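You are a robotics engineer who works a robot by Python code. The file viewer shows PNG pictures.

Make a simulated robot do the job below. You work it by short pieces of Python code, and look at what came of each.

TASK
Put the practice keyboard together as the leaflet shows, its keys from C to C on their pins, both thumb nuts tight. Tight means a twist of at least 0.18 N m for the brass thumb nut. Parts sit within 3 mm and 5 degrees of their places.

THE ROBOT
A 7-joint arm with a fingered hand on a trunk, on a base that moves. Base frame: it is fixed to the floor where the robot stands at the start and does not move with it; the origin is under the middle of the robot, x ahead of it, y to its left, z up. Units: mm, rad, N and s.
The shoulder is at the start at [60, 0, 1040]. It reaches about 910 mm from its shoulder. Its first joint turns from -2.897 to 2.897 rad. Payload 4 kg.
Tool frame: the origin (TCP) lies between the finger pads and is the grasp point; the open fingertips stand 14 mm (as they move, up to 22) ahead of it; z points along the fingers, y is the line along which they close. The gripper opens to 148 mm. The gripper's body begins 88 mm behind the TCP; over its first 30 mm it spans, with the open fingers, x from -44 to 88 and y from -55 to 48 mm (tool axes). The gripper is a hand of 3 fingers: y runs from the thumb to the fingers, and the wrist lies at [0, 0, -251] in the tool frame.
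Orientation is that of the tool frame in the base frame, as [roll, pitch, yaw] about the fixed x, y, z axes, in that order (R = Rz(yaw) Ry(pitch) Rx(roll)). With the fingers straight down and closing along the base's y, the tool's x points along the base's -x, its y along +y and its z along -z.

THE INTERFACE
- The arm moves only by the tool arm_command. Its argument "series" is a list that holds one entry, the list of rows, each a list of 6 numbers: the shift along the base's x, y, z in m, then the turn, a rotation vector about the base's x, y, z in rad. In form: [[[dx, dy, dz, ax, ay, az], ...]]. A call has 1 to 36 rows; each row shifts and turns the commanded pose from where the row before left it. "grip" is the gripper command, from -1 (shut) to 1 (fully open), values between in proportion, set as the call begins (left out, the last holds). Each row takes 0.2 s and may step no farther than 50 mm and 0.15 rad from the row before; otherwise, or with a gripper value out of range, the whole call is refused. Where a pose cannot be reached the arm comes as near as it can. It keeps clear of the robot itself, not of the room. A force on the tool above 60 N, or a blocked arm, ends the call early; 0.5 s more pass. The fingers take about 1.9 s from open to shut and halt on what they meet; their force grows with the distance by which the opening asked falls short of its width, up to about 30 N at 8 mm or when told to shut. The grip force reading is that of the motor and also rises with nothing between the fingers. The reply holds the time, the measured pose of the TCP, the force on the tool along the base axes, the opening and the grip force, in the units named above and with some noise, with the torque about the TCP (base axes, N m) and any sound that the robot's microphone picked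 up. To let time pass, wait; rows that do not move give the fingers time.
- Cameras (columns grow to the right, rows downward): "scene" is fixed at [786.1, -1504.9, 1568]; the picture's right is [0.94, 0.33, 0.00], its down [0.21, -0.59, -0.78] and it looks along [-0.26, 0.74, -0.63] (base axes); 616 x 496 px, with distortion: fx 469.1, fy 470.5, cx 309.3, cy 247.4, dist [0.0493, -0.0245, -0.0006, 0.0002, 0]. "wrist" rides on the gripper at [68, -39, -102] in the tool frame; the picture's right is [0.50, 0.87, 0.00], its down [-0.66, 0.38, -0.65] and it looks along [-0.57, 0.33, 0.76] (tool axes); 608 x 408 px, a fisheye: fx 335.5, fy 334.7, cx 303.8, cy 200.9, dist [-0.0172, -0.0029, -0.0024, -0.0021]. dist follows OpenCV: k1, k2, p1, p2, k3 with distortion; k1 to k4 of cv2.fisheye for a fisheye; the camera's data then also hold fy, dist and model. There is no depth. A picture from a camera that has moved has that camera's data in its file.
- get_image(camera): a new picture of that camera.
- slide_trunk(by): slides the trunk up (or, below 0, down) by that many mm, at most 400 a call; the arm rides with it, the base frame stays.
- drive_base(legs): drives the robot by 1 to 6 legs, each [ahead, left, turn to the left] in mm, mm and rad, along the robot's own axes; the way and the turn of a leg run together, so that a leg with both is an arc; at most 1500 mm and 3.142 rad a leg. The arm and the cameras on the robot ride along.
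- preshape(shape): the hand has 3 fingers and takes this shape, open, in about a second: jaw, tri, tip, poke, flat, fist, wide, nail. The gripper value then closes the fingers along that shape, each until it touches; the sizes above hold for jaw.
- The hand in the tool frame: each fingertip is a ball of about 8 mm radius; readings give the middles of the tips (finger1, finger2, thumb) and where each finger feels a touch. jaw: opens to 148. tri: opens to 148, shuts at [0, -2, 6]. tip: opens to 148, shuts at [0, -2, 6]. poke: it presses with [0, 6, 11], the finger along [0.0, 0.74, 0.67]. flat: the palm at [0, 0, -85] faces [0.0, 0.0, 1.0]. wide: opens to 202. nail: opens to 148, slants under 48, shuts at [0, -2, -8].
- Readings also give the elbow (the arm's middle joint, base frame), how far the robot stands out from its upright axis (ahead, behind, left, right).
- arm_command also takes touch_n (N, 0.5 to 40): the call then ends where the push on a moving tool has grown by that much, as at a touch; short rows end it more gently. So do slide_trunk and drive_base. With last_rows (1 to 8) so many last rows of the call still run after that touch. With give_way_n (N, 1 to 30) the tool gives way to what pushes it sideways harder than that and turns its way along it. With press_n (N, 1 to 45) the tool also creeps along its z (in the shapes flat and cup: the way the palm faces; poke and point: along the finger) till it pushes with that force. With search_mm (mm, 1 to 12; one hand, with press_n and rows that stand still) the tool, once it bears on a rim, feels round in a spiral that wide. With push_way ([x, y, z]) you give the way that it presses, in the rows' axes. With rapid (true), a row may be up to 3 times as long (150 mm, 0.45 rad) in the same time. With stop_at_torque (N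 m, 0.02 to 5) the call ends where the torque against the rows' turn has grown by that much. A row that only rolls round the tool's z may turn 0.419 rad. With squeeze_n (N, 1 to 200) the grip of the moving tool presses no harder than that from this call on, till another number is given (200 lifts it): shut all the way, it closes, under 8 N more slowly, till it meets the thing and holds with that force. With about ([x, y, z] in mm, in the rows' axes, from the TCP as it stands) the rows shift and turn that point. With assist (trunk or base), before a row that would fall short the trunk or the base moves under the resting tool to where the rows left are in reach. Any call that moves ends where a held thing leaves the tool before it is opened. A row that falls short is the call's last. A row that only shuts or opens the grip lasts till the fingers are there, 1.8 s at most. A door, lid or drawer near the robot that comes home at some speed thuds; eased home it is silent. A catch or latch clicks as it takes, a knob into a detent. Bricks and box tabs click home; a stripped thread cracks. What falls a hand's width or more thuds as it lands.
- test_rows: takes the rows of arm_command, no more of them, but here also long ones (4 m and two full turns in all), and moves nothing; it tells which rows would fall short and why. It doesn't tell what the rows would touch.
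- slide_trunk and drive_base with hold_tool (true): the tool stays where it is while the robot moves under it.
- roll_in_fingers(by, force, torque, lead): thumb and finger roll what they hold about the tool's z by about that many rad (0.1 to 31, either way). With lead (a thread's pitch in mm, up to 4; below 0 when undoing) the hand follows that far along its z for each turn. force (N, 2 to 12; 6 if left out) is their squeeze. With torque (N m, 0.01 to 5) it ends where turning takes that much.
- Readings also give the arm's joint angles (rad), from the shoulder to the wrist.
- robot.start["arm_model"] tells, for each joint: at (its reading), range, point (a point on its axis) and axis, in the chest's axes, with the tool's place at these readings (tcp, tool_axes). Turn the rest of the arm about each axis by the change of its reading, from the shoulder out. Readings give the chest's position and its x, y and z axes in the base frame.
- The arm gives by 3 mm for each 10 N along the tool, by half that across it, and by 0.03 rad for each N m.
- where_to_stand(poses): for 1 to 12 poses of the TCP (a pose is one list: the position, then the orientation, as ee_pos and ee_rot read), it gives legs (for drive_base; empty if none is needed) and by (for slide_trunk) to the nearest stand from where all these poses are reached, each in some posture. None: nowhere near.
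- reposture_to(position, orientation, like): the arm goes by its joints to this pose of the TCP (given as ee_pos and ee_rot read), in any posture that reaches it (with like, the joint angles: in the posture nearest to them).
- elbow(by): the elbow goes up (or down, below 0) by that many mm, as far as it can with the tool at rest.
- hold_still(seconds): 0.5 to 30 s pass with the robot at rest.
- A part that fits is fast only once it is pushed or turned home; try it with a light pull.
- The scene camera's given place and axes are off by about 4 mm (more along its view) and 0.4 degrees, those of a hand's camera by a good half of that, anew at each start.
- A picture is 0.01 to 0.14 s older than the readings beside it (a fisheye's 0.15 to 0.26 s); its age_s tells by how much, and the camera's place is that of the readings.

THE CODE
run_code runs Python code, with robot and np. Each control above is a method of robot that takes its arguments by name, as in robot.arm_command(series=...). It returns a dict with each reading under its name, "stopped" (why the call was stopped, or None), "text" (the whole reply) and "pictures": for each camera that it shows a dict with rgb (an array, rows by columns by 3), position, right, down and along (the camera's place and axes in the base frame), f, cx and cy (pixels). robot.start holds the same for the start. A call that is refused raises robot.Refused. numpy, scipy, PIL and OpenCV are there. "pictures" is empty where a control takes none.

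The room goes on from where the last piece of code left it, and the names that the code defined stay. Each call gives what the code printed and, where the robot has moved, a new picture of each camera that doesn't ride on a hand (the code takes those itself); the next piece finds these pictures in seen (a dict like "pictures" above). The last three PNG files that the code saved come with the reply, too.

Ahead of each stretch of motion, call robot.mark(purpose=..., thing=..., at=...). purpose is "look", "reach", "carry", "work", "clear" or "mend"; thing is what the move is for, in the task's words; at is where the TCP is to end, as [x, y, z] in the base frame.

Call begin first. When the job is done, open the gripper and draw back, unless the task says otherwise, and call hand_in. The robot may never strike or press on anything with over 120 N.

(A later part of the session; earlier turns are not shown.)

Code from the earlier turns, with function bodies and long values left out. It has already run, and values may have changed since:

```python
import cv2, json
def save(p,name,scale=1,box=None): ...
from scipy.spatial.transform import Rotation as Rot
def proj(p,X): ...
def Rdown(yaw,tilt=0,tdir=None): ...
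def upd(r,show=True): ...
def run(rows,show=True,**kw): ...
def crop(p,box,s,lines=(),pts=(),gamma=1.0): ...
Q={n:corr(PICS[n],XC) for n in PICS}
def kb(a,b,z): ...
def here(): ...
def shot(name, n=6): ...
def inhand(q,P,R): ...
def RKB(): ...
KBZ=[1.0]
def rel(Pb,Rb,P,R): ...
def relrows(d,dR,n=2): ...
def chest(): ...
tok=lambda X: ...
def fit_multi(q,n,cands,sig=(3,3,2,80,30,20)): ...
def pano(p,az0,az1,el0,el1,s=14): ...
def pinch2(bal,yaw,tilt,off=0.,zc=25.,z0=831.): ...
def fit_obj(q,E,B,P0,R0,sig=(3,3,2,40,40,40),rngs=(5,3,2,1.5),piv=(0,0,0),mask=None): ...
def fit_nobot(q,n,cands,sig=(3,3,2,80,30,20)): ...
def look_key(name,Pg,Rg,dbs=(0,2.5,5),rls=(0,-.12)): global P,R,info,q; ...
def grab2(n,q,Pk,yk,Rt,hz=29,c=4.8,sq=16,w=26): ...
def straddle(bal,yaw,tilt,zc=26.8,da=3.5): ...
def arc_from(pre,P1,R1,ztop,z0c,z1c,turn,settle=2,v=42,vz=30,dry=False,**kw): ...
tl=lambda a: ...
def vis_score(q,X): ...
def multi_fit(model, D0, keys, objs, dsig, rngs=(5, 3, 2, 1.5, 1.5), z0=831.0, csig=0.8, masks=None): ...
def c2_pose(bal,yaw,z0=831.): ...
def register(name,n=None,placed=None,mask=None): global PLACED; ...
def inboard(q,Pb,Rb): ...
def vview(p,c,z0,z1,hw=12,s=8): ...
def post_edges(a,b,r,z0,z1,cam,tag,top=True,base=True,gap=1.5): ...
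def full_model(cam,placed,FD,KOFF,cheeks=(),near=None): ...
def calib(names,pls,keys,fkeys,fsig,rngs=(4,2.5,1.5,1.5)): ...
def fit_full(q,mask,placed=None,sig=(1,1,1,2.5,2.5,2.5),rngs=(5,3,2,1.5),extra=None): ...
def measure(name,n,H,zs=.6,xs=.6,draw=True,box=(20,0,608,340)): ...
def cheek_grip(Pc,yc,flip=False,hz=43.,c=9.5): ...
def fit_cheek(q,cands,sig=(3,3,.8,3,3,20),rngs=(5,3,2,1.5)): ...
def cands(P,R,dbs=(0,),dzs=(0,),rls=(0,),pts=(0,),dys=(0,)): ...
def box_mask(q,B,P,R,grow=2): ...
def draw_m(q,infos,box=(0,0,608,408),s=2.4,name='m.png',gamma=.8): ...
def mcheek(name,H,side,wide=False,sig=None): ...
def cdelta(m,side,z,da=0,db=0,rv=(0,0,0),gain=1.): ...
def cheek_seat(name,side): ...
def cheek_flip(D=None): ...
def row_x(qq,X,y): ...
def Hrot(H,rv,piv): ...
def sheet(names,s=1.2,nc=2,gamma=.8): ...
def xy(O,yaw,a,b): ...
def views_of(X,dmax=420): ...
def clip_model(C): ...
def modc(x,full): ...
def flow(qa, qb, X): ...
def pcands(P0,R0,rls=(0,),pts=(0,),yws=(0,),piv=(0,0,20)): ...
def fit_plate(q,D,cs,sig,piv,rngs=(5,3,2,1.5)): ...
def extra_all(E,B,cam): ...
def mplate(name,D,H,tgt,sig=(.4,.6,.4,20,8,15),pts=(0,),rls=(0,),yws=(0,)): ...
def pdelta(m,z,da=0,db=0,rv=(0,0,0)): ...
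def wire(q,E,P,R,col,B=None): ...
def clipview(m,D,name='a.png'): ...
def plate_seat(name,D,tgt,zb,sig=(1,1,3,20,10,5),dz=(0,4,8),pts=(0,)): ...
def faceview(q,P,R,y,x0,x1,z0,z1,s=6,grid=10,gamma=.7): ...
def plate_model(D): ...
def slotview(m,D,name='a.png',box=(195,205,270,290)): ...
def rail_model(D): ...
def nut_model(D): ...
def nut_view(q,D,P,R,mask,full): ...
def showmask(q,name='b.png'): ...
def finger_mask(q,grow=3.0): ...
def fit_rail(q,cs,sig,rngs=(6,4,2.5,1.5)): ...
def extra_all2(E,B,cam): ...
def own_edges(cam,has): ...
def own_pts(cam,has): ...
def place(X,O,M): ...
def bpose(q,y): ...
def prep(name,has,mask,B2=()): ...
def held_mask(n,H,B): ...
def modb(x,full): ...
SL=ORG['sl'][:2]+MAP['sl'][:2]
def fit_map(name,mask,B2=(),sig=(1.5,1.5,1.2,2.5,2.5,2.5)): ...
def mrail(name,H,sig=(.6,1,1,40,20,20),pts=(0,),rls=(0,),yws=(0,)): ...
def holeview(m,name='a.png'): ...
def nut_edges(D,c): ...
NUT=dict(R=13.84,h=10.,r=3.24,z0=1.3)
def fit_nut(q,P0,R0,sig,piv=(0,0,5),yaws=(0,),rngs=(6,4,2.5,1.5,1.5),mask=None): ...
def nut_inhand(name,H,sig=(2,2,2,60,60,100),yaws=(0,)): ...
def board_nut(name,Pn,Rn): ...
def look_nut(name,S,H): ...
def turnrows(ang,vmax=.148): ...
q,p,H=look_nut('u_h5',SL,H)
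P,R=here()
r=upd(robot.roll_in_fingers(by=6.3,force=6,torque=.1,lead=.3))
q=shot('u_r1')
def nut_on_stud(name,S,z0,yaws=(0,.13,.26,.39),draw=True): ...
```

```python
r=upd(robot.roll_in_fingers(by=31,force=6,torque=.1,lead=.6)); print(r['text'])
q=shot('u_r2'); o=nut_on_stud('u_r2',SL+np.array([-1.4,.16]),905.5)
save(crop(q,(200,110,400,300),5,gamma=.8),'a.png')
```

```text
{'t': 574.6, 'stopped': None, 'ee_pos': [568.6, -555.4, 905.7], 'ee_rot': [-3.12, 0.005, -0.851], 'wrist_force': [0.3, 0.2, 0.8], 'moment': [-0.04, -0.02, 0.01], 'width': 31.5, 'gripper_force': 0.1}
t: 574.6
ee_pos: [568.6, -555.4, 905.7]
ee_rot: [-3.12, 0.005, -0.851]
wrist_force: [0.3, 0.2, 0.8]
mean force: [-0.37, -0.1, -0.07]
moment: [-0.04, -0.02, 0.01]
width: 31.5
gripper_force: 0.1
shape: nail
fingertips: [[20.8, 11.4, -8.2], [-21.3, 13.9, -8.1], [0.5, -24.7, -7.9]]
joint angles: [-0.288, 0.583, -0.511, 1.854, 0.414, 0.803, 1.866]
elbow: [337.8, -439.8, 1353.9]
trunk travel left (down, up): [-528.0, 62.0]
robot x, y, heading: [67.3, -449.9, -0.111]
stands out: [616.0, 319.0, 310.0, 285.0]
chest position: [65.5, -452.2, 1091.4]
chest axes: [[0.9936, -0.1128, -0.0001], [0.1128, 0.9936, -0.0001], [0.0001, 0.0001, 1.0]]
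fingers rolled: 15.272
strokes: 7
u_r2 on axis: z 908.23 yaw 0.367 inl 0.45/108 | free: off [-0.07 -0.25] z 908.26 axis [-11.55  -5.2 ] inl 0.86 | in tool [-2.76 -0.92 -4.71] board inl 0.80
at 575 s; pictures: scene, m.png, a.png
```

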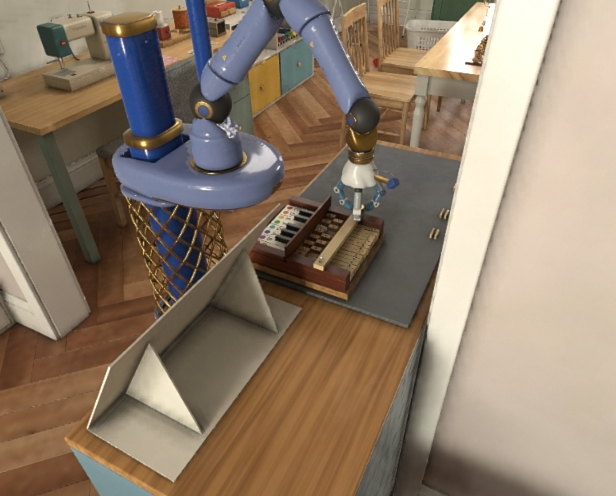

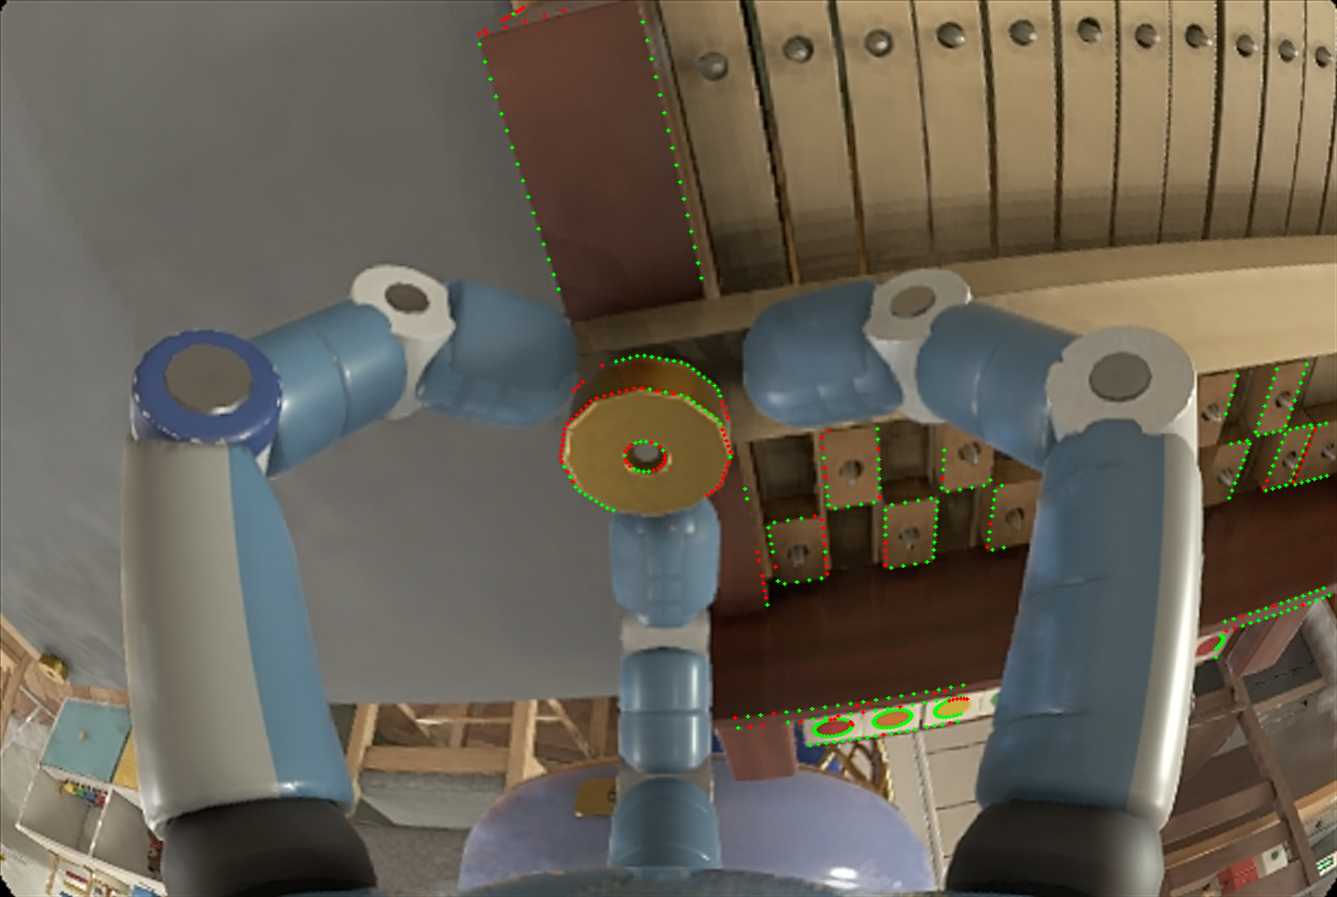

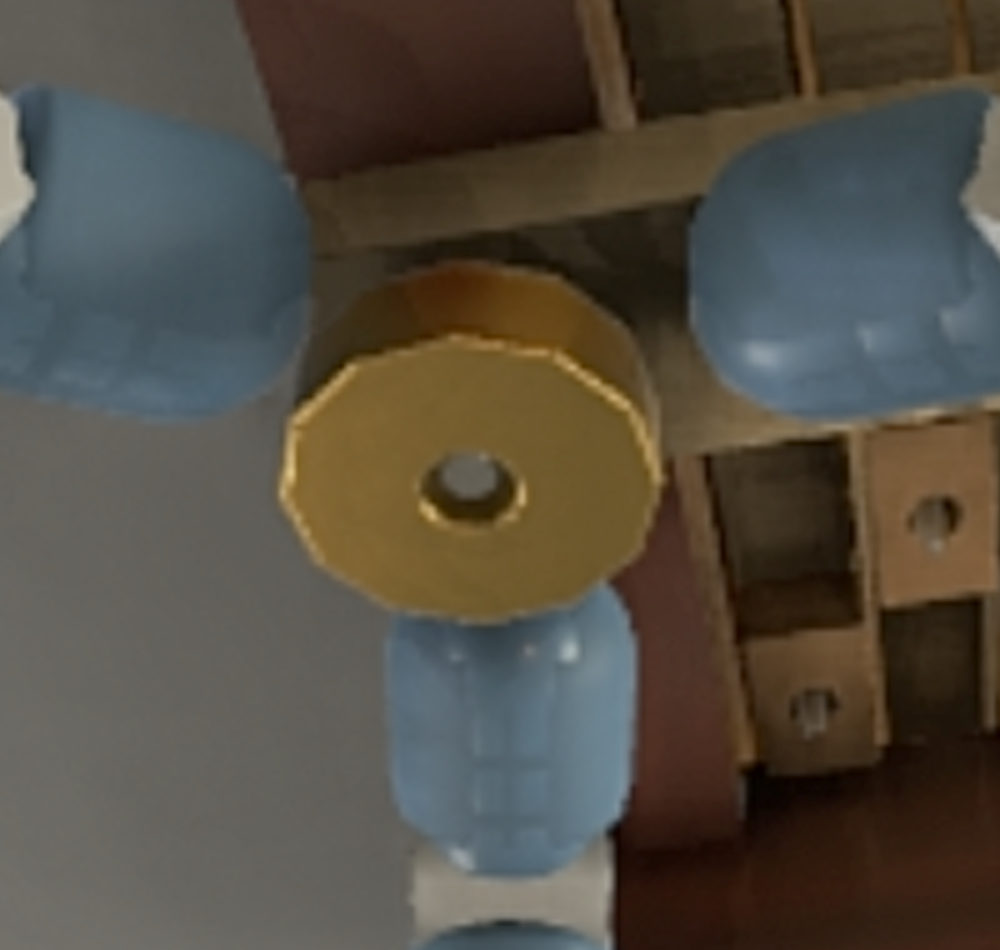

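```python
print([k for k in r.keys()])
P,R=here(); yaw=R.as_euler('xyz')[2]-np.pi
d=np.array([.1,1.5,1.4]); dR=Rdown(yaw)*R.inv()
r=run(relrows(d,dR,2)+[[0]*6]); 
r=upd(robot.roll_in_fingers(by=31,force=6,torque=.1,lead=.7)); print(r['text'])
q=shot('u_r3'); o=nut_on_stud('u_r3',SL+np.array([-1.4,.0]),905.5)
save(crop(q,(200,110,400,300),5,gamma=.8),'a.png')
```

```text
['stopped', 'text', 't', 'ee_pos', 'ee_rot', 'wrist_force', 'mean force', 'moment', 'width', 'gripper_force', 'shape', 'fingertips', 'joint angles', 'elbow', 'trunk travel left (down, up)', 'robot x, y, heading', 'stands out', 'chest position', 'chest axes', 'fingers rolled', 'strokes', 'pictures']
{'t': 575.5, 'stopped': None, 'ee_pos': [567.2, -552.3, 906.4], 'ee_rot': [3.137, 0.002, -0.861], 'wrist_force': [0.5, 0.2, -0.4], 'moment': [0.02, 0.01, -0.04], 'width': 31.9, 'gripper_force': 0.0}
{'t': 611.7, 'stopped': 'the twist at the wrist rose to the torque asked for', 'ee_pos': [567.8, -551.1, 905.5], 'ee_rot': [-3.137, 0.017, -0.109], 'wrist_force': [0.4, -0.5, -0.5], 'moment': [-0.06, 0.02, -0.02], 'width': 32.6, 'gripper_force': 0.0}
t: 611.7
ee_pos: [567.8, -551.1, 905.5]
ee_rot: [-3.137, 0.017, -0.109]
wrist_force: [0.4, -0.5, -0.5]
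mean force: [1.11, 0.1, 0.06]
moment: [-0.06, 0.02, -0.02]
width: 32.6
gripper_force: 0.0
shape: nail
fingertips: [[21.2, 12.0, -8.7], [-21.3, 13.9, -8.1], [0.5, -24.7, -7.9]]
joint angles: [-0.183, 0.569, -0.358, 1.827, 0.269, 0.81, 1.255]
elbow: [333.8, -459.1, 1358.1]
trunk travel left (down, up): [-528.0, 62.0]
robot x, y, heading: [67.3, -449.9, -0.111]
stands out: [607.0, 319.0, 310.0, 285.0]
chest position: [65.5, -452.2, 1091.4]
chest axes: [[0.9936, -0.1128, -0.0001], [0.1128, 0.9936, -0.0001], [0.0001, 0.0001, 1.0]]
fingers rolled: 6.58
strokes: 4
stopped: the twist at the wrist rose to the torque asked for
u_r3 on axis: z 908.22 yaw 0.234 inl 0.63/117 | free: off [-0.66 -0.63] z 907.34 axis [ 4.3  14.03] inl 0.85 | in tool [-1.88  1.69 -4.37] board inl 0.77
at 612 s; pictures: scene, m.png, a.png
```

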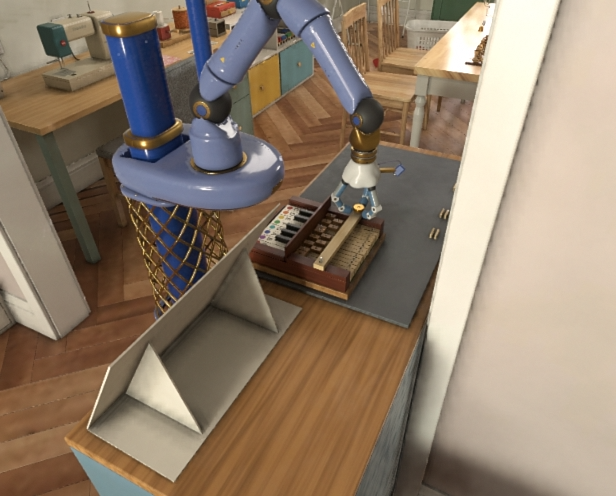

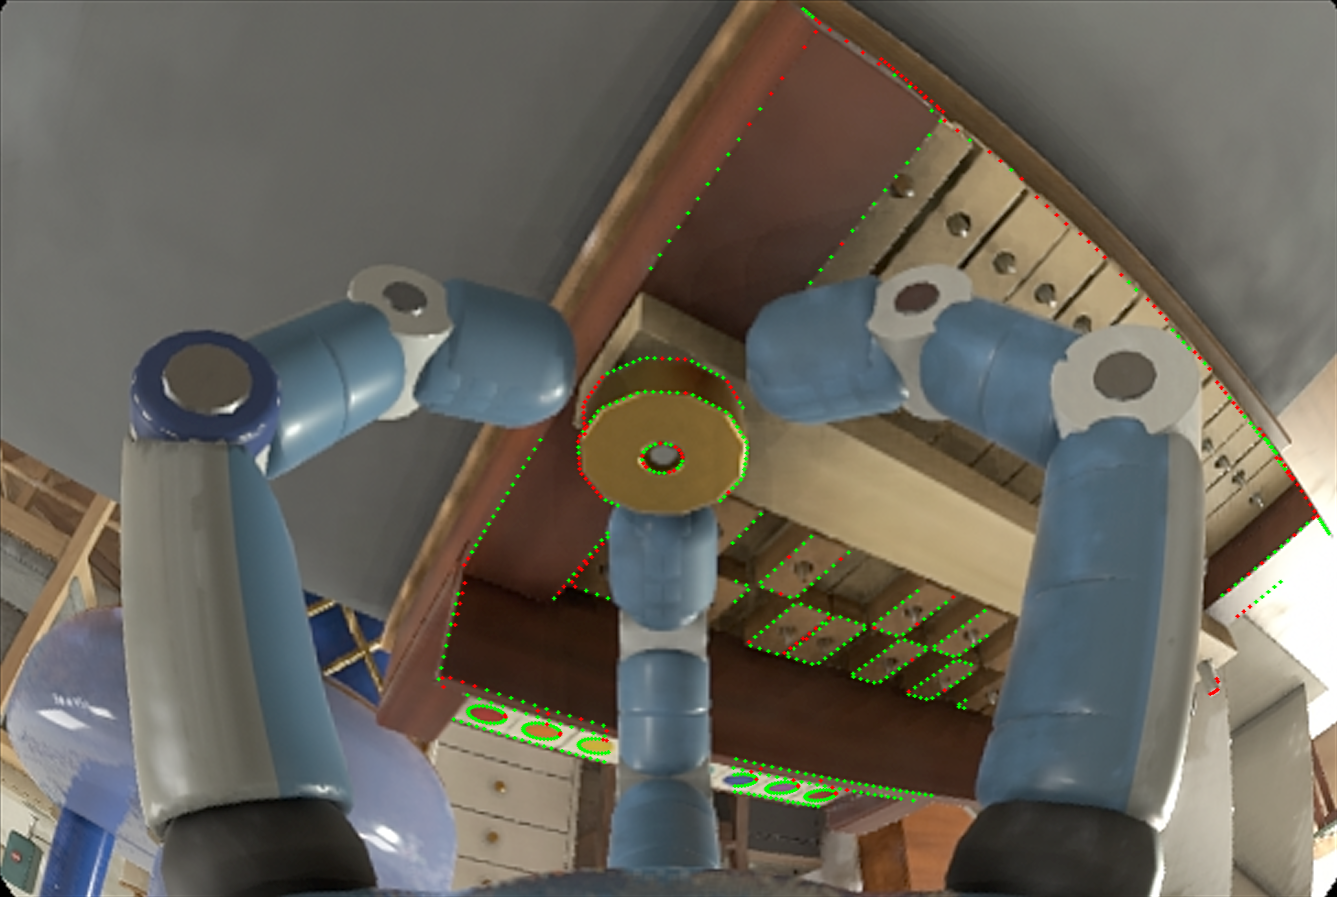

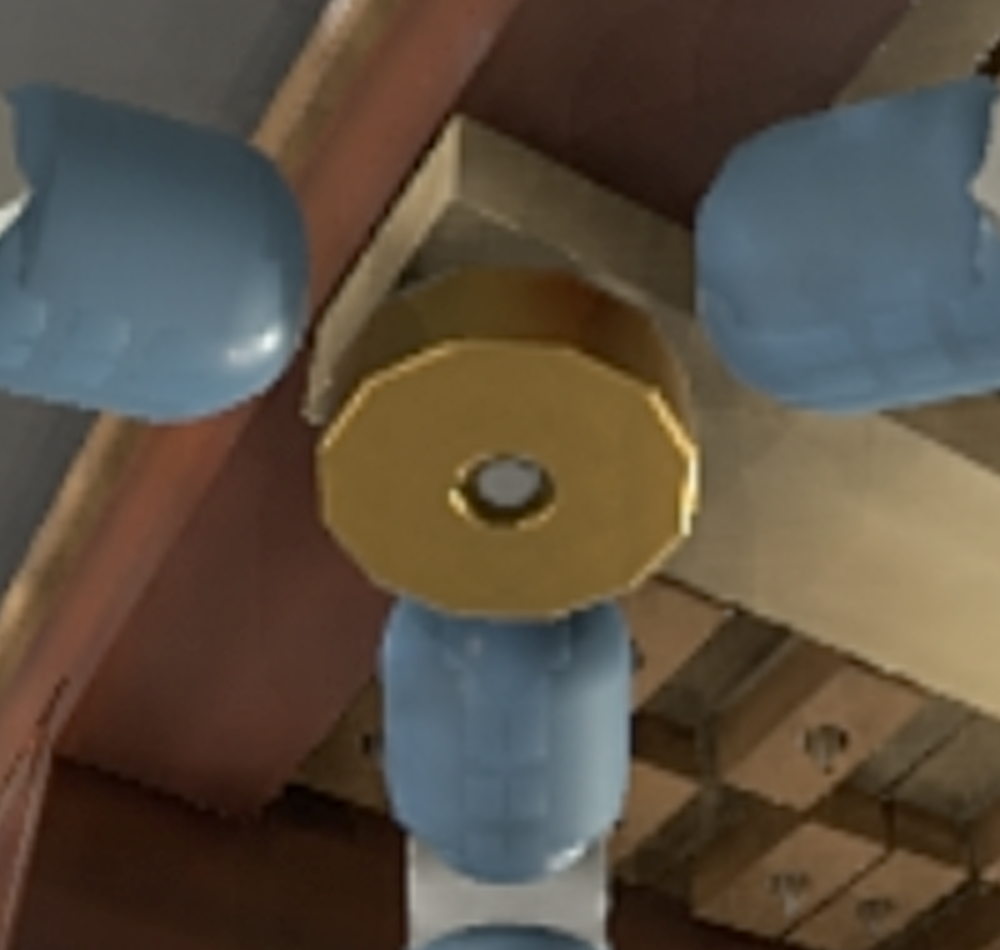

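```python
print(list(Q.keys())[-22:])
for n in list(Q.keys())[-14:]: print(n,Q[n]['P'],Q[n]['R'].as_euler('xyz'),Q[n]['tips'][:,2])
```

```text
['tmp', 'T_s1c', 'T_s2', 'T_s3', 'T_s4', 'T_s5', 'T_s6', 'T_s7', 'T_s8', 'T_rel', 'U1_pre', 'U1_press', 'U1_grip', 'U1_lift', 'u_h1', 'u_h2', 'u_h3', 'u_h4', 'u_h5', 'u_r1', 'u_r2', 'u_r3']
T_s8 [ 563.16 -662.52  892.63] [ 3.11 -0.02  1.44] [-10.4 -10.6  -7.9]
T_rel [ 563.16 -662.4   892.57] [ 3.11 -0.02  1.44] [-7.3 -7.8 -9. ]
U1_pre [ 693.08 -194.04  860.36] [3.14 0.   1.33] [-7.3 -7.8 -9. ]
U1_press [ 692.46 -194.15  829.92] [3.14 0.   1.32] [-7.6 -8.2 -8.2]
U1_grip [ 691.79 -193.29  828.23] [-3.14  0.    1.32] [-8.4 -9.4 -8.8]
U1_lift [ 691.73 -194.34  847.87] [-3.14  0.    1.32] [-8.4 -9.4 -8.8]
u_h1 [ 566.3  -548.82  923.43] [-3.14  0.    1.32] [-8.4 -9.3 -8.8]
u_h2 [ 569.46 -552.07  917.97] [-3.14  0.    1.32] [-8.4 -9.3 -8.8]
u_h3 [ 566.89 -551.24  915.56] [-3.14  0.    1.32] [-8.4 -9.3 -8.8]
u_h4 [ 566.35 -552.17  907.6 ] [-3.14 -0.   -1.18] [-8.9 -9.5 -8.8]
u_h5 [ 566.53 -552.04  907.59] [-3.14 -0.   -1.18] [-9.2 -8.8 -7.6]
u_r1 [ 567.81 -552.47  907.24] [-3.14 -0.   -1.2 ] [-8.2 -7.8 -9.2]
u_r2 [ 567.61 -555.22  905.72] [-3.12  0.01 -0.85] [-8.2 -8.1 -7.9]
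u_r3 [ 568.34 -550.99  905.03] [-3.13  0.02 -0.11] [-8.7 -8.1 -7.9]
at 612 s; pictures: none, as the robot has not moved
```

```python
ims=[]
for n in ('U1_pre','U1_press','U1_grip'):
    q=Q[n]; c=proj(q,[[692,-192.5,837]])[0]; ims.append(crop(q,(c[0]-50,c[1]-50,c[0]+50,c[1]+50),6,gamma=.7))
save(np.hstack(ims),'a.png')
ims=[]
for tgt in ([692,-192.5,837],[436,-42,837]):
    L=[]
    for n,q in Q.items():
        if q.get('model')!='fisheye': continue
        d=np.array(tgt)-q['position']; dist=np.linalg.norm(d); u=proj(q,[tgt])[0]
        if 15<u[0]<593 and 15<u[1]<385 and d@q['along']>0: L.append((dist,np.degrees(np.arcsin(-d[2]/dist)),n,u))
    L.sort(key=lambda t:t[0]); print([(round(a),round(b),n) for a,b,n,u in L[:40]])
    NL=L
    row=[]
    for a,b,n,u in [t for t in L if t[1]<42][:8]:
        w=335*26/a; im=crop(Q[n],(u[0]-w,u[1]-w,u[0]+w,u[1]+w),110/w,gamma=.7); im=cv2.resize(im,(220,220)); cv2.putText(im,'%s %d %d'%(n,a,b),(2,12),0,.4,(255,255,0),1); row.append(im)
    while len(row)<8: row.append(np.zeros((220,220,3),np.uint8))
    ims.append(np.hstack(row))
save(np.vstack(ims),'b.png')
import os; print(sorted(os.listdir('.'))[:80])
```

```text
[(121, 51, 'U1_grip'), (122, 52, 'U1_press'), (136, 56, 'U1_lift'), (143, 61, 'F_grip'), (143, 61, 'F_low'), (147, 59, 'U1_pre'), (150, 56, 'As_low'), (166, 54, 'N_grip'), (166, 49, 'A_grip'), (166, 49, 'A_low'), (167, 55, 'N_low'), (167, 65, 'F_pre'), (171, 61, 'As_pre'), (186, 58, 'N_pre'), (187, 54, 'A_pre'), (198, 39, 'E_grip'), (198, 39, 'E_low'), (215, 44, 'E_pre'), (255, 38, 'C_pre'), (367, 39, 'C_lift'), (437, 36, 'k3c'), (438, 36, 'k3b'), (438, 36, 'k3'), (478, 21, 'L_rel'), (479, 21, 'L_s3'), (483, 22, 'L_s2'), (498, 19, 'C_rel'), (499, 27, 'L_hov2'), (499, 27, 'L_hov3'), (500, 26, 'L_s1'), (500, 20, 'Cs_in'),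 (501, 17, 'B_pre'), (501, 20, 'C_in'), (501, 20, 'Cs_rel'), (502, 27, 'L_hov5'), (502, 27, 'L_hov4'), (506, 28, 'L_hov'), (506, 22, 'C_hov2'), (508, 22, 'Cs_hov2'), (509, 22, 'C_hov')]
[(275, 27, 'E_grip'), (275, 27, 'E_low'), (286, 26, 'A_grip'), (286, 26, 'A_low'), (288, 31, 'E_pre'), (297, 31, 'A_pre'), (315, 23, 'F_low'), (315, 23, 'F_grip'), (327, 28, 'F_pre'), (371, 20, 'Fs_grip'), (371, 20, 'Fs_low'), (379, 25, 'C_pre'), (381, 23, 'Fs_pre'), (412, 18, 'C_pre2'), (412, 18, 'C_pre3'), (426, 17, 'C_grip'), (488, 28, 'C_lift'), (536, 29, 'k3c'), (536, 28, 'k3b'), (537, 29, 'k3'), (602, 46, 'start'), (603, 17, 'u_r2'), (615, 16, 'u_h5'), (615, 16, 'u_h4'), (616, 16, 'u_r1'), (659, 23, 'k2'), (867, 30, 'a1')]
['.link', '.mark', '.new', '.shown', 'a.png', 'b.png', 'c.png', 'c1.png', 'c2.png', 'g.png', 'l1.png', 'l2.png', 'l3.png', 'm.png', 'now.json', 'o1.png', 'o2.png', 'pics', 'printed.txt', 'r.png', 's.png', 's2.png', 't.png', 't2.png', 't3.png', 'w.png', 'w1.png', 'w2.png']
at 612 s; pictures: a.png, b.png
```

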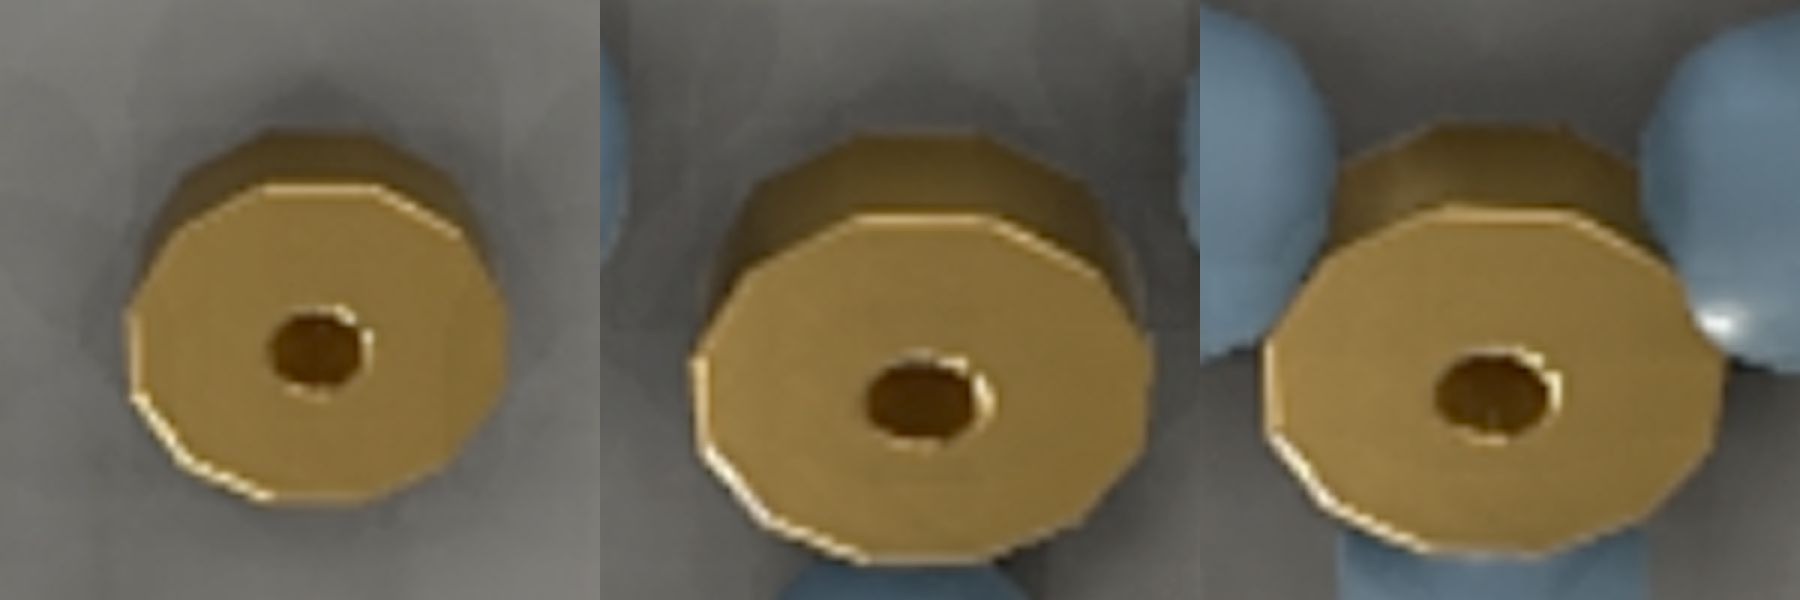

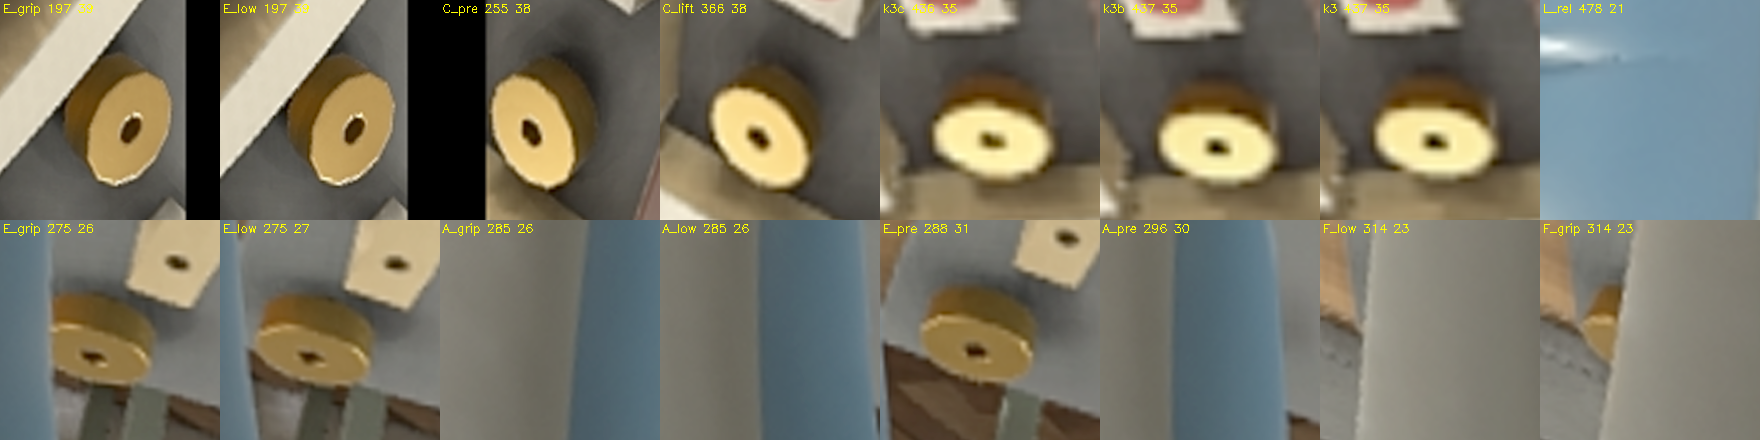

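```python
row=[]
for tgt,names in (([436,-42,837],['E_low','Fs_grip','Fs_pre','C_pre2','C_pre3','C_grip','u_r2']),([692,-192.5,837],['L_s3','L_s2','C_rel','Cs_in','B_pre','C_in','Cs_rel'])):
    rr=[]
    for n in names:
        q=Q[n]; a=np.linalg.norm(np.array(tgt)-q['position']); u=proj(q,[tgt])[0]
        d=np.array(tgt)-q['position']; d/=np.linalg.norm(d); rt=np.cross(d,[0,0,1]); rt/=np.linalg.norm(rt); up=np.cross(rt,d)
        U,V=np.meshgrid(np.linspace(-24,24,260),np.linspace(24,-24,260)); X=np.array(tgt)+U.reshape(-1,1)*rt+V.reshape(-1,1)*up
        uv=proj(q,X).astype(np.float32).reshape(260,260,2); im=cv2.remap(q['rgb'],uv[...,0],uv[...,1],cv2.INTER_CUBIC); im=(255*(im/255.)**.7).astype(np.uint8); cv2.putText(im,n,(2,12),0,.4,(255,255,0),1); rr.append(im)
    row.append(np.hstack(rr))
save(np.vstack(row),'b.png')
```

```text
at 612 s; pictures: b.png
```

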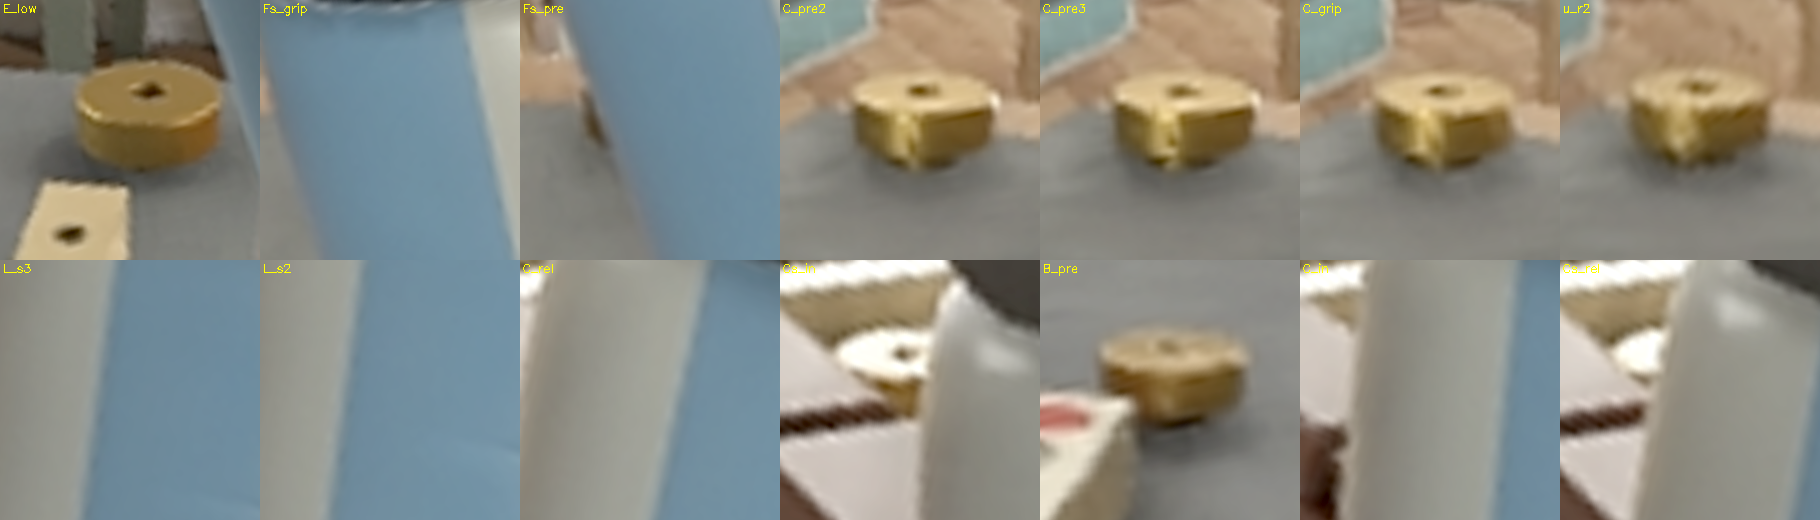

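View /workspace/l1.png

```text
The path /workspace/l1.png does not exist. Please provide a valid path.
```

```python
def mom(n=14):
    M_=[];F=[]
    for i in range(n):
        r=robot.get_image(camera='scene'); M_.append(r['moment']); F.append(r['wrist_force'])
    M_=np.array(M_); print('moment',np.round(M_.mean(0),3).tolist(),'+-',np.round(M_.std(0)/n**.5,3).tolist(),'force',np.mean(F,0),'t',r['t']); return M_.mean(0)
M0=mom()
P,R=here(); yaw=R.as_euler('xyz')[2]-np.pi
robot.mark(purpose="work",thing="tighten the left thumb nut",at=[float(P[0]-.4),float(P[1]-.9),float(P[2]+1.2)])
r=run(relrows([-.4,-.8,1.2],Rdown(yaw)*R.inv(),2)+[[0]*6]*4,grip=-1,squeeze_n=22); print(r['text'])
M1=mom()
```

```text
Traceback (most recent call last):
  File "code270", line 6, in <module>
    M0=mom()
  File "code270", line 4, in mom
    r=robot.get_image(camera='scene'); M_.append(r['moment']); F.append(r['wrist_force'])
                                                 ~^^^^^^^^^^
KeyError: 'moment'
at 612 s; pictures: none, as the robot has not moved
```

```python
P,R=here(); yaw=R.as_euler('xyz')[2]-np.pi
robot.mark(purpose="work",thing="tighten the left thumb nut",at=[float(P[0]-.4),float(P[1]-.9),float(P[2]+1.2)])
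r=run(relrows([-.4,-.8,1.2],Rdown(yaw)*R.inv(),2)+[[0]*6]*4,grip=-1,squeeze_n=22); print(r['text'])
q=shot('u_t0'); save(crop(q,(200,110,400,300),5,gamma=.8),'a.png')
```

```text
{'t': 613.0, 'stopped': None, 'ee_pos': [567.7, -551.7, 905.0], 'ee_rot': [3.141, -0.001, -0.11], 'wrist_force': [-0.7, -1.6, -0.2], 'moment': [-0.01, -0.01, 0.04], 'width': 22.1, 'gripper_force': 15.0}
t: 613.0
ee_pos: [567.7, -551.7, 905.0]
ee_rot: [3.141, -0.001, -0.11]
wrist_force: [-0.7, -1.6, -0.2]
mean force: [-0.37, -1.08, 0.09]
moment: [-0.01, -0.01, 0.04]
width: 22.1
gripper_force: 15.0
shape: nail
fingertips: [[15.5, 8.7, -9.3], [-15.9, 8.0, -9.0], [0.3, -17.2, -9.5]]
touch: [[10.9, 7.7, -9.1], [-12.0, 6.0, -9.0], [-0.4, -13.3, -9.8]]
joint angles: [-0.188, 0.557, -0.36, 1.848, 0.267, 0.782, 1.257]
elbow: [333.2, -455.8, 1359.0]
joints allow a turn about the tool's z of: [2.443, -5.236]
trunk travel left (down, up): [-528.0, 62.0]
robot x, y, heading: [67.3, -449.9, -0.111]
stands out: [604.0, 319.0, 310.0, 285.0]
chest position: [65.7, -452.5, 1091.4]
chest axes: [[0.9936, -0.1129, -0.0003], [0.1129, 0.9936, 0.0001], [0.0003, -0.0001, 1.0]]
at 613 s; pictures: scene, a.png
```

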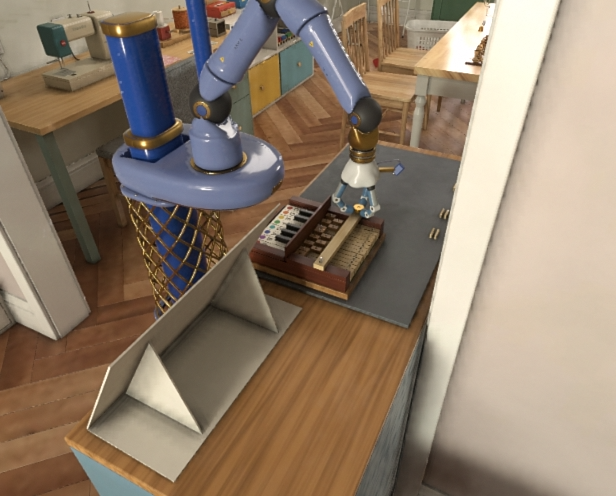

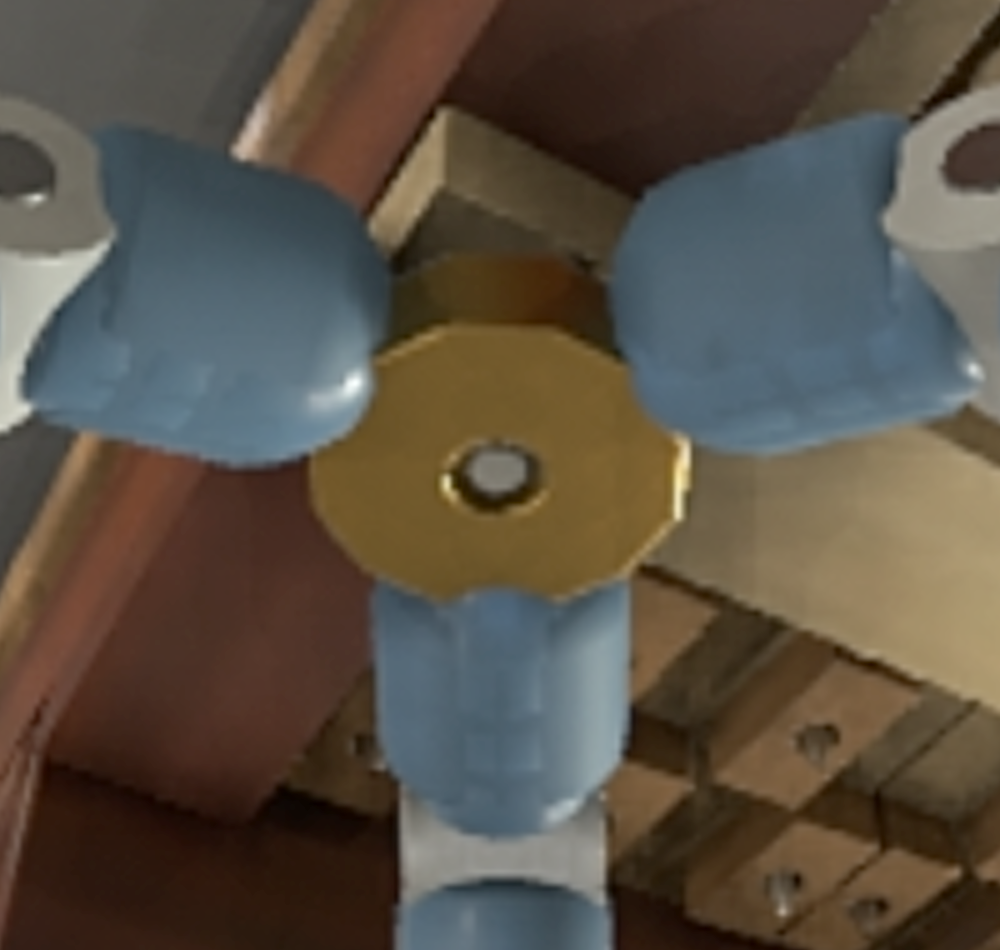

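```python
P,R=here(); y0=R.as_euler('xyz')[2]
r=run([[0,0,0,0,0,-.035]]*30,stop_at_torque=.24); print(r['text'])
P,R=here(); print('turned',y0-R.as_euler('xyz')[2])
q=shot('u_t1'); save(np.hstack([crop(Q[n],(220,130,380,290),5,gamma=.8) for n in ('u_t0','u_t1')]),'a.png')
```

```text
{'t': 619.2, 'stopped': 'stopped in row 20: the torque grew by the amount asked; the commanded pose is now the measured one', 'ee_pos': [566.4, -553.0, 904.5], 'ee_rot': [-3.135, 0.004, -0.766], 'wrist_force': [-1.9, -2.9, -0.6], 'moment': [0.05, -0.05, 0.25], 'width': 22.0, 'gripper_force': 22.5}
STOPPED stopped in row 20: the torque grew by the amount asked; the commanded pose is now the measured one
t: 619.2
ee_pos: [566.4, -553.0, 904.5]
ee_rot: [-3.135, 0.004, -0.766]
wrist_force: [-1.9, -2.9, -0.6]
moment: [0.05, -0.05, 0.25]
width: 22.0
gripper_force: 22.5
shape: nail
fingertips: [[14.8, 7.6, -9.4], [-14.5, 7.6, -10.1], [-0.1, -17.4, -10.3]]
touch: [[12.7, 5.2, -8.6], [-10.4, 4.9, -10.4], [0.5, -13.8, -10.7]]
joint angles: [-0.298, 0.586, -0.511, 1.852, 0.394, 0.805, 1.805]
elbow: [339.6, -436.3, 1356.7]
joints allow a turn about the tool's z of: [1.745, -5.934]
trunk travel left (down, up): [-528.0, 62.0]
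robot x, y, heading: [67.3, -449.9, -0.111]
stands out: [617.0, 319.0, 310.0, 285.0]
chest position: [65.4, -452.4, 1091.5]
chest axes: [[0.9936, -0.1127, 0.0], [0.1127, 0.9936, 0.0002], [0.0, -0.0002, 1.0]]
stopped in row 20: the torque grew by the amount asked; the commanded pose is now the measured one
turned 0.6566784716418004
at 619 s; pictures: scene, a.png
```

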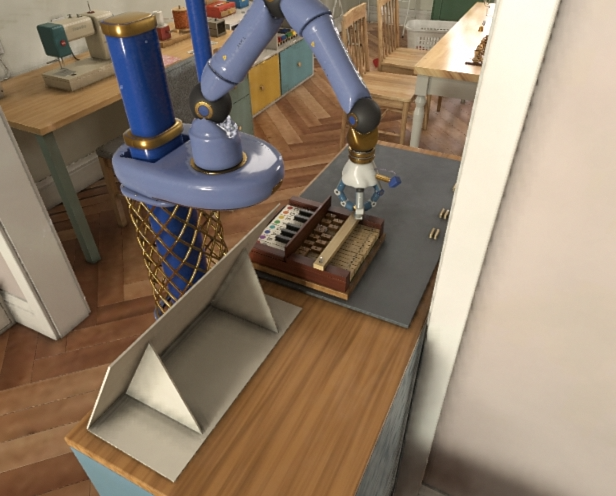

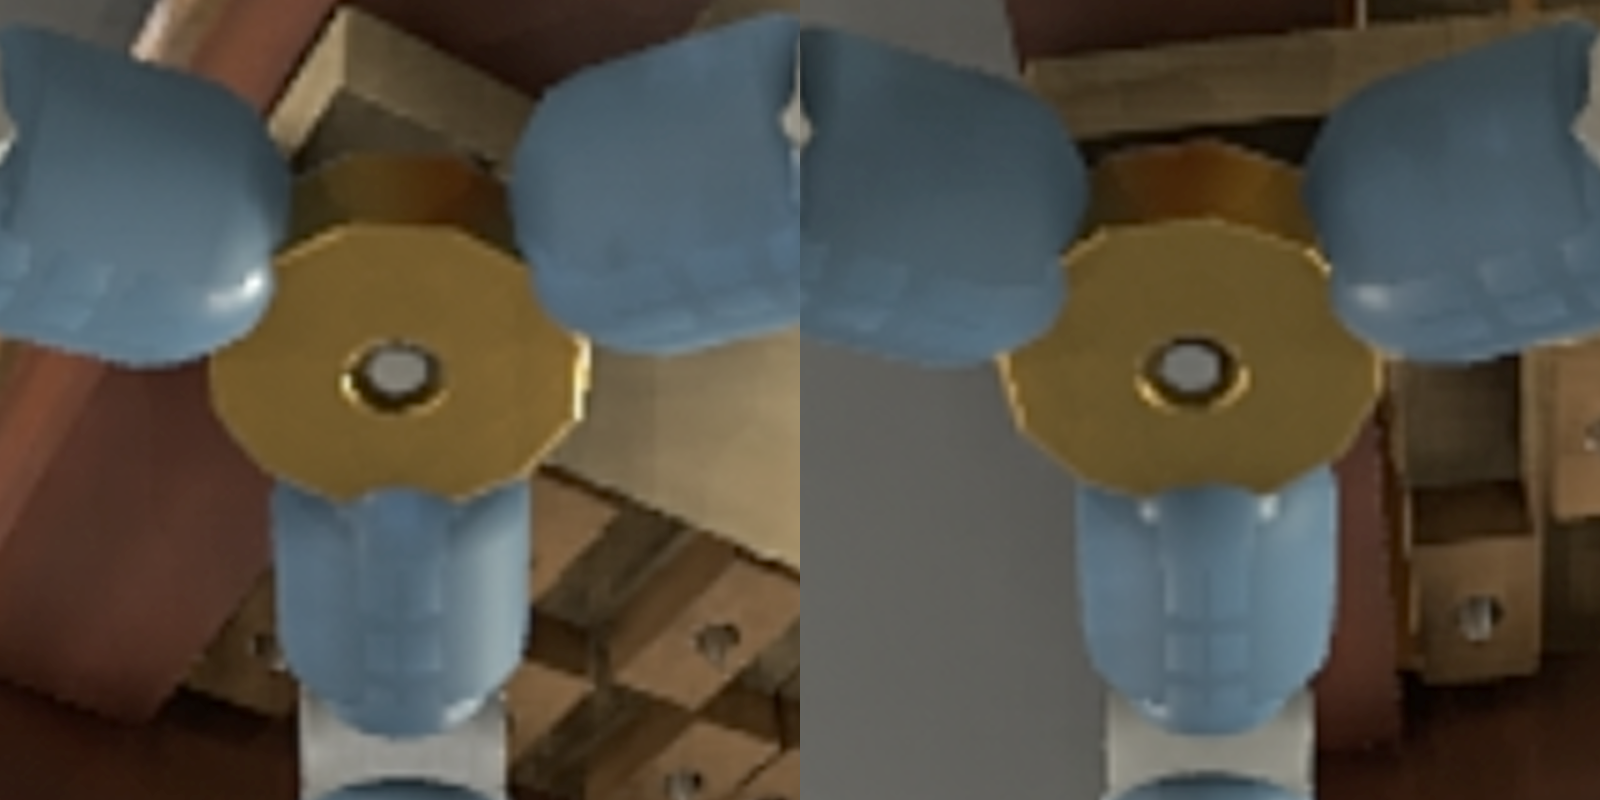

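```python
def mom(n=4):
    M_=[]
    for i in range(n):
        r=upd(robot.hold_still(seconds=.5),False); M_.append(r['moment'])
    print(np.array(M_).tolist(),'mean',np.round(np.mean(M_,0),3).tolist(),r['mean force'],r['touch'],r['gripper_force']); return r
r=mom(3); print(r['text'])
```

```text
[[0.0, -0.06, 0.19], [0.03, -0.03, 0.22], [0.01, -0.06, 0.22]] mean [0.013, -0.05, 0.21] [-2.03, -2.23, -0.18] [[12.4, 5.1, -9.0], [-10.9, 5.2, -8.9], [0.0, -14.1, -10.4]] 21.8
t: 620.7
ee_pos: [566.4, -553.1, 904.5]
ee_rot: [-3.136, 0.003, -0.765]
wrist_force: [-1.9, -2.8, 0.0]
mean force: [-2.03, -2.23, -0.18]
moment: [0.01, -0.06, 0.22]
width: 22.1
gripper_force: 21.8
shape: nail
fingertips: [[14.8, 7.6, -9.4], [-14.5, 7.6, -10.1], [-0.1, -17.4, -10.3]]
touch: [[12.4, 5.1, -9.0], [-10.9, 5.2, -8.9], [0.0, -14.1, -10.4]]
joint angles: [-0.298, 0.586, -0.511, 1.852, 0.394, 0.805, 1.805]
elbow: [339.6, -436.3, 1356.7]
trunk travel left (down, up): [-528.0, 62.0]
robot x, y, heading: [67.3, -449.9, -0.111]
stands out: [617.0, 319.0, 310.0, 285.0]
chest position: [65.4, -452.5, 1091.4]
chest axes: [[0.9936, -0.1128, 0.0], [0.1128, 0.9936, 0.0002], [0.0, -0.0002, 1.0]]
at 621 s; pictures: scene
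```

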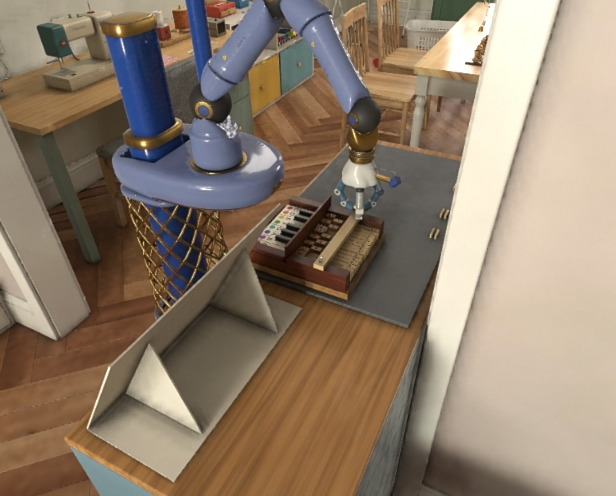

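```python
P,R=here(); y0=R.as_euler('xyz')[2]
r=run([[0,0,0,0,0,-.025]]*9,stop_at_torque=.075); 
P,R=here(); print('turned',y0-R.as_euler('xyz')[2])
r=mom(2)
q=shot('u_t2'); save(np.hstack([crop(Q[n],(220,130,380,290),5,gamma=.8) for n in ('u_t1','u_t2')]),'a.png')
for n in ('u_r3','u_t0','u_t1','u_t2'): o=nut_on_stud(n,SL+np.array([-1.6,-.2]),907.5,draw=(n=='u_t2'))
```

```text
{'t': 623.0, 'stopped': 'stopped in row 6: the torque grew by the amount asked; the commanded pose is now the measured one', 'ee_pos': [566.0, -553.1, 904.4], 'ee_rot': [-3.138, 0.0, -0.873], 'wrist_force': [-1.0, -0.6, -0.4], 'moment': [0.0, -0.02, 0.28], 'width': 22.0, 'gripper_force': 21.6}
STOPPED stopped in row 6: the torque grew by the amount asked; the commanded pose is now the measured one
turned 0.10786331701990037
[[-0.02, -0.05, 0.31], [-0.01, -0.04, 0.27]] mean [-0.015, -0.045, 0.29] [-0.8, -0.78, 0.5] [[11.9, 4.7, -9.0], [-10.3, 3.2, -9.4], [-0.6, -13.8, -10.3]] 22.0
u_r3 on axis: z 907.84 yaw 0.260 inl 0.74/112 | free: off [-0.48 -0.45] z 907.31 axis [ 4.72 14.36] inl 0.85 | in tool [-1.91  1.71 -4.34] board inl 0.77
u_t0 on axis: z 907.48 yaw 0.283 inl 0.67/57 | free: off [ 0.19 -0.2 ] z 907.55 axis [-5.52 10.99] inl 0.86 | in tool [-1.27  0.44 -4.23] board inl 0.76
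u_t1 on axis: z 907.33 yaw 0.308 inl 0.67/55 | free: off [0.21 0.06] z 907.28 axis [-19.82   9.15] inl 0.91 | in tool [-0.25 -0.64 -4.96] board inl 0.78
u_t2 on axis: z 907.19 yaw 0.190 inl 0.75/60 | free: off [0.36 0.04] z 907.35 axis [-18.61   4.23] inl 0.95 | in tool [-0.24 -0.98 -4.86] board inl 0.81
at 624 s; pictures: scene, a.png, m.png
```

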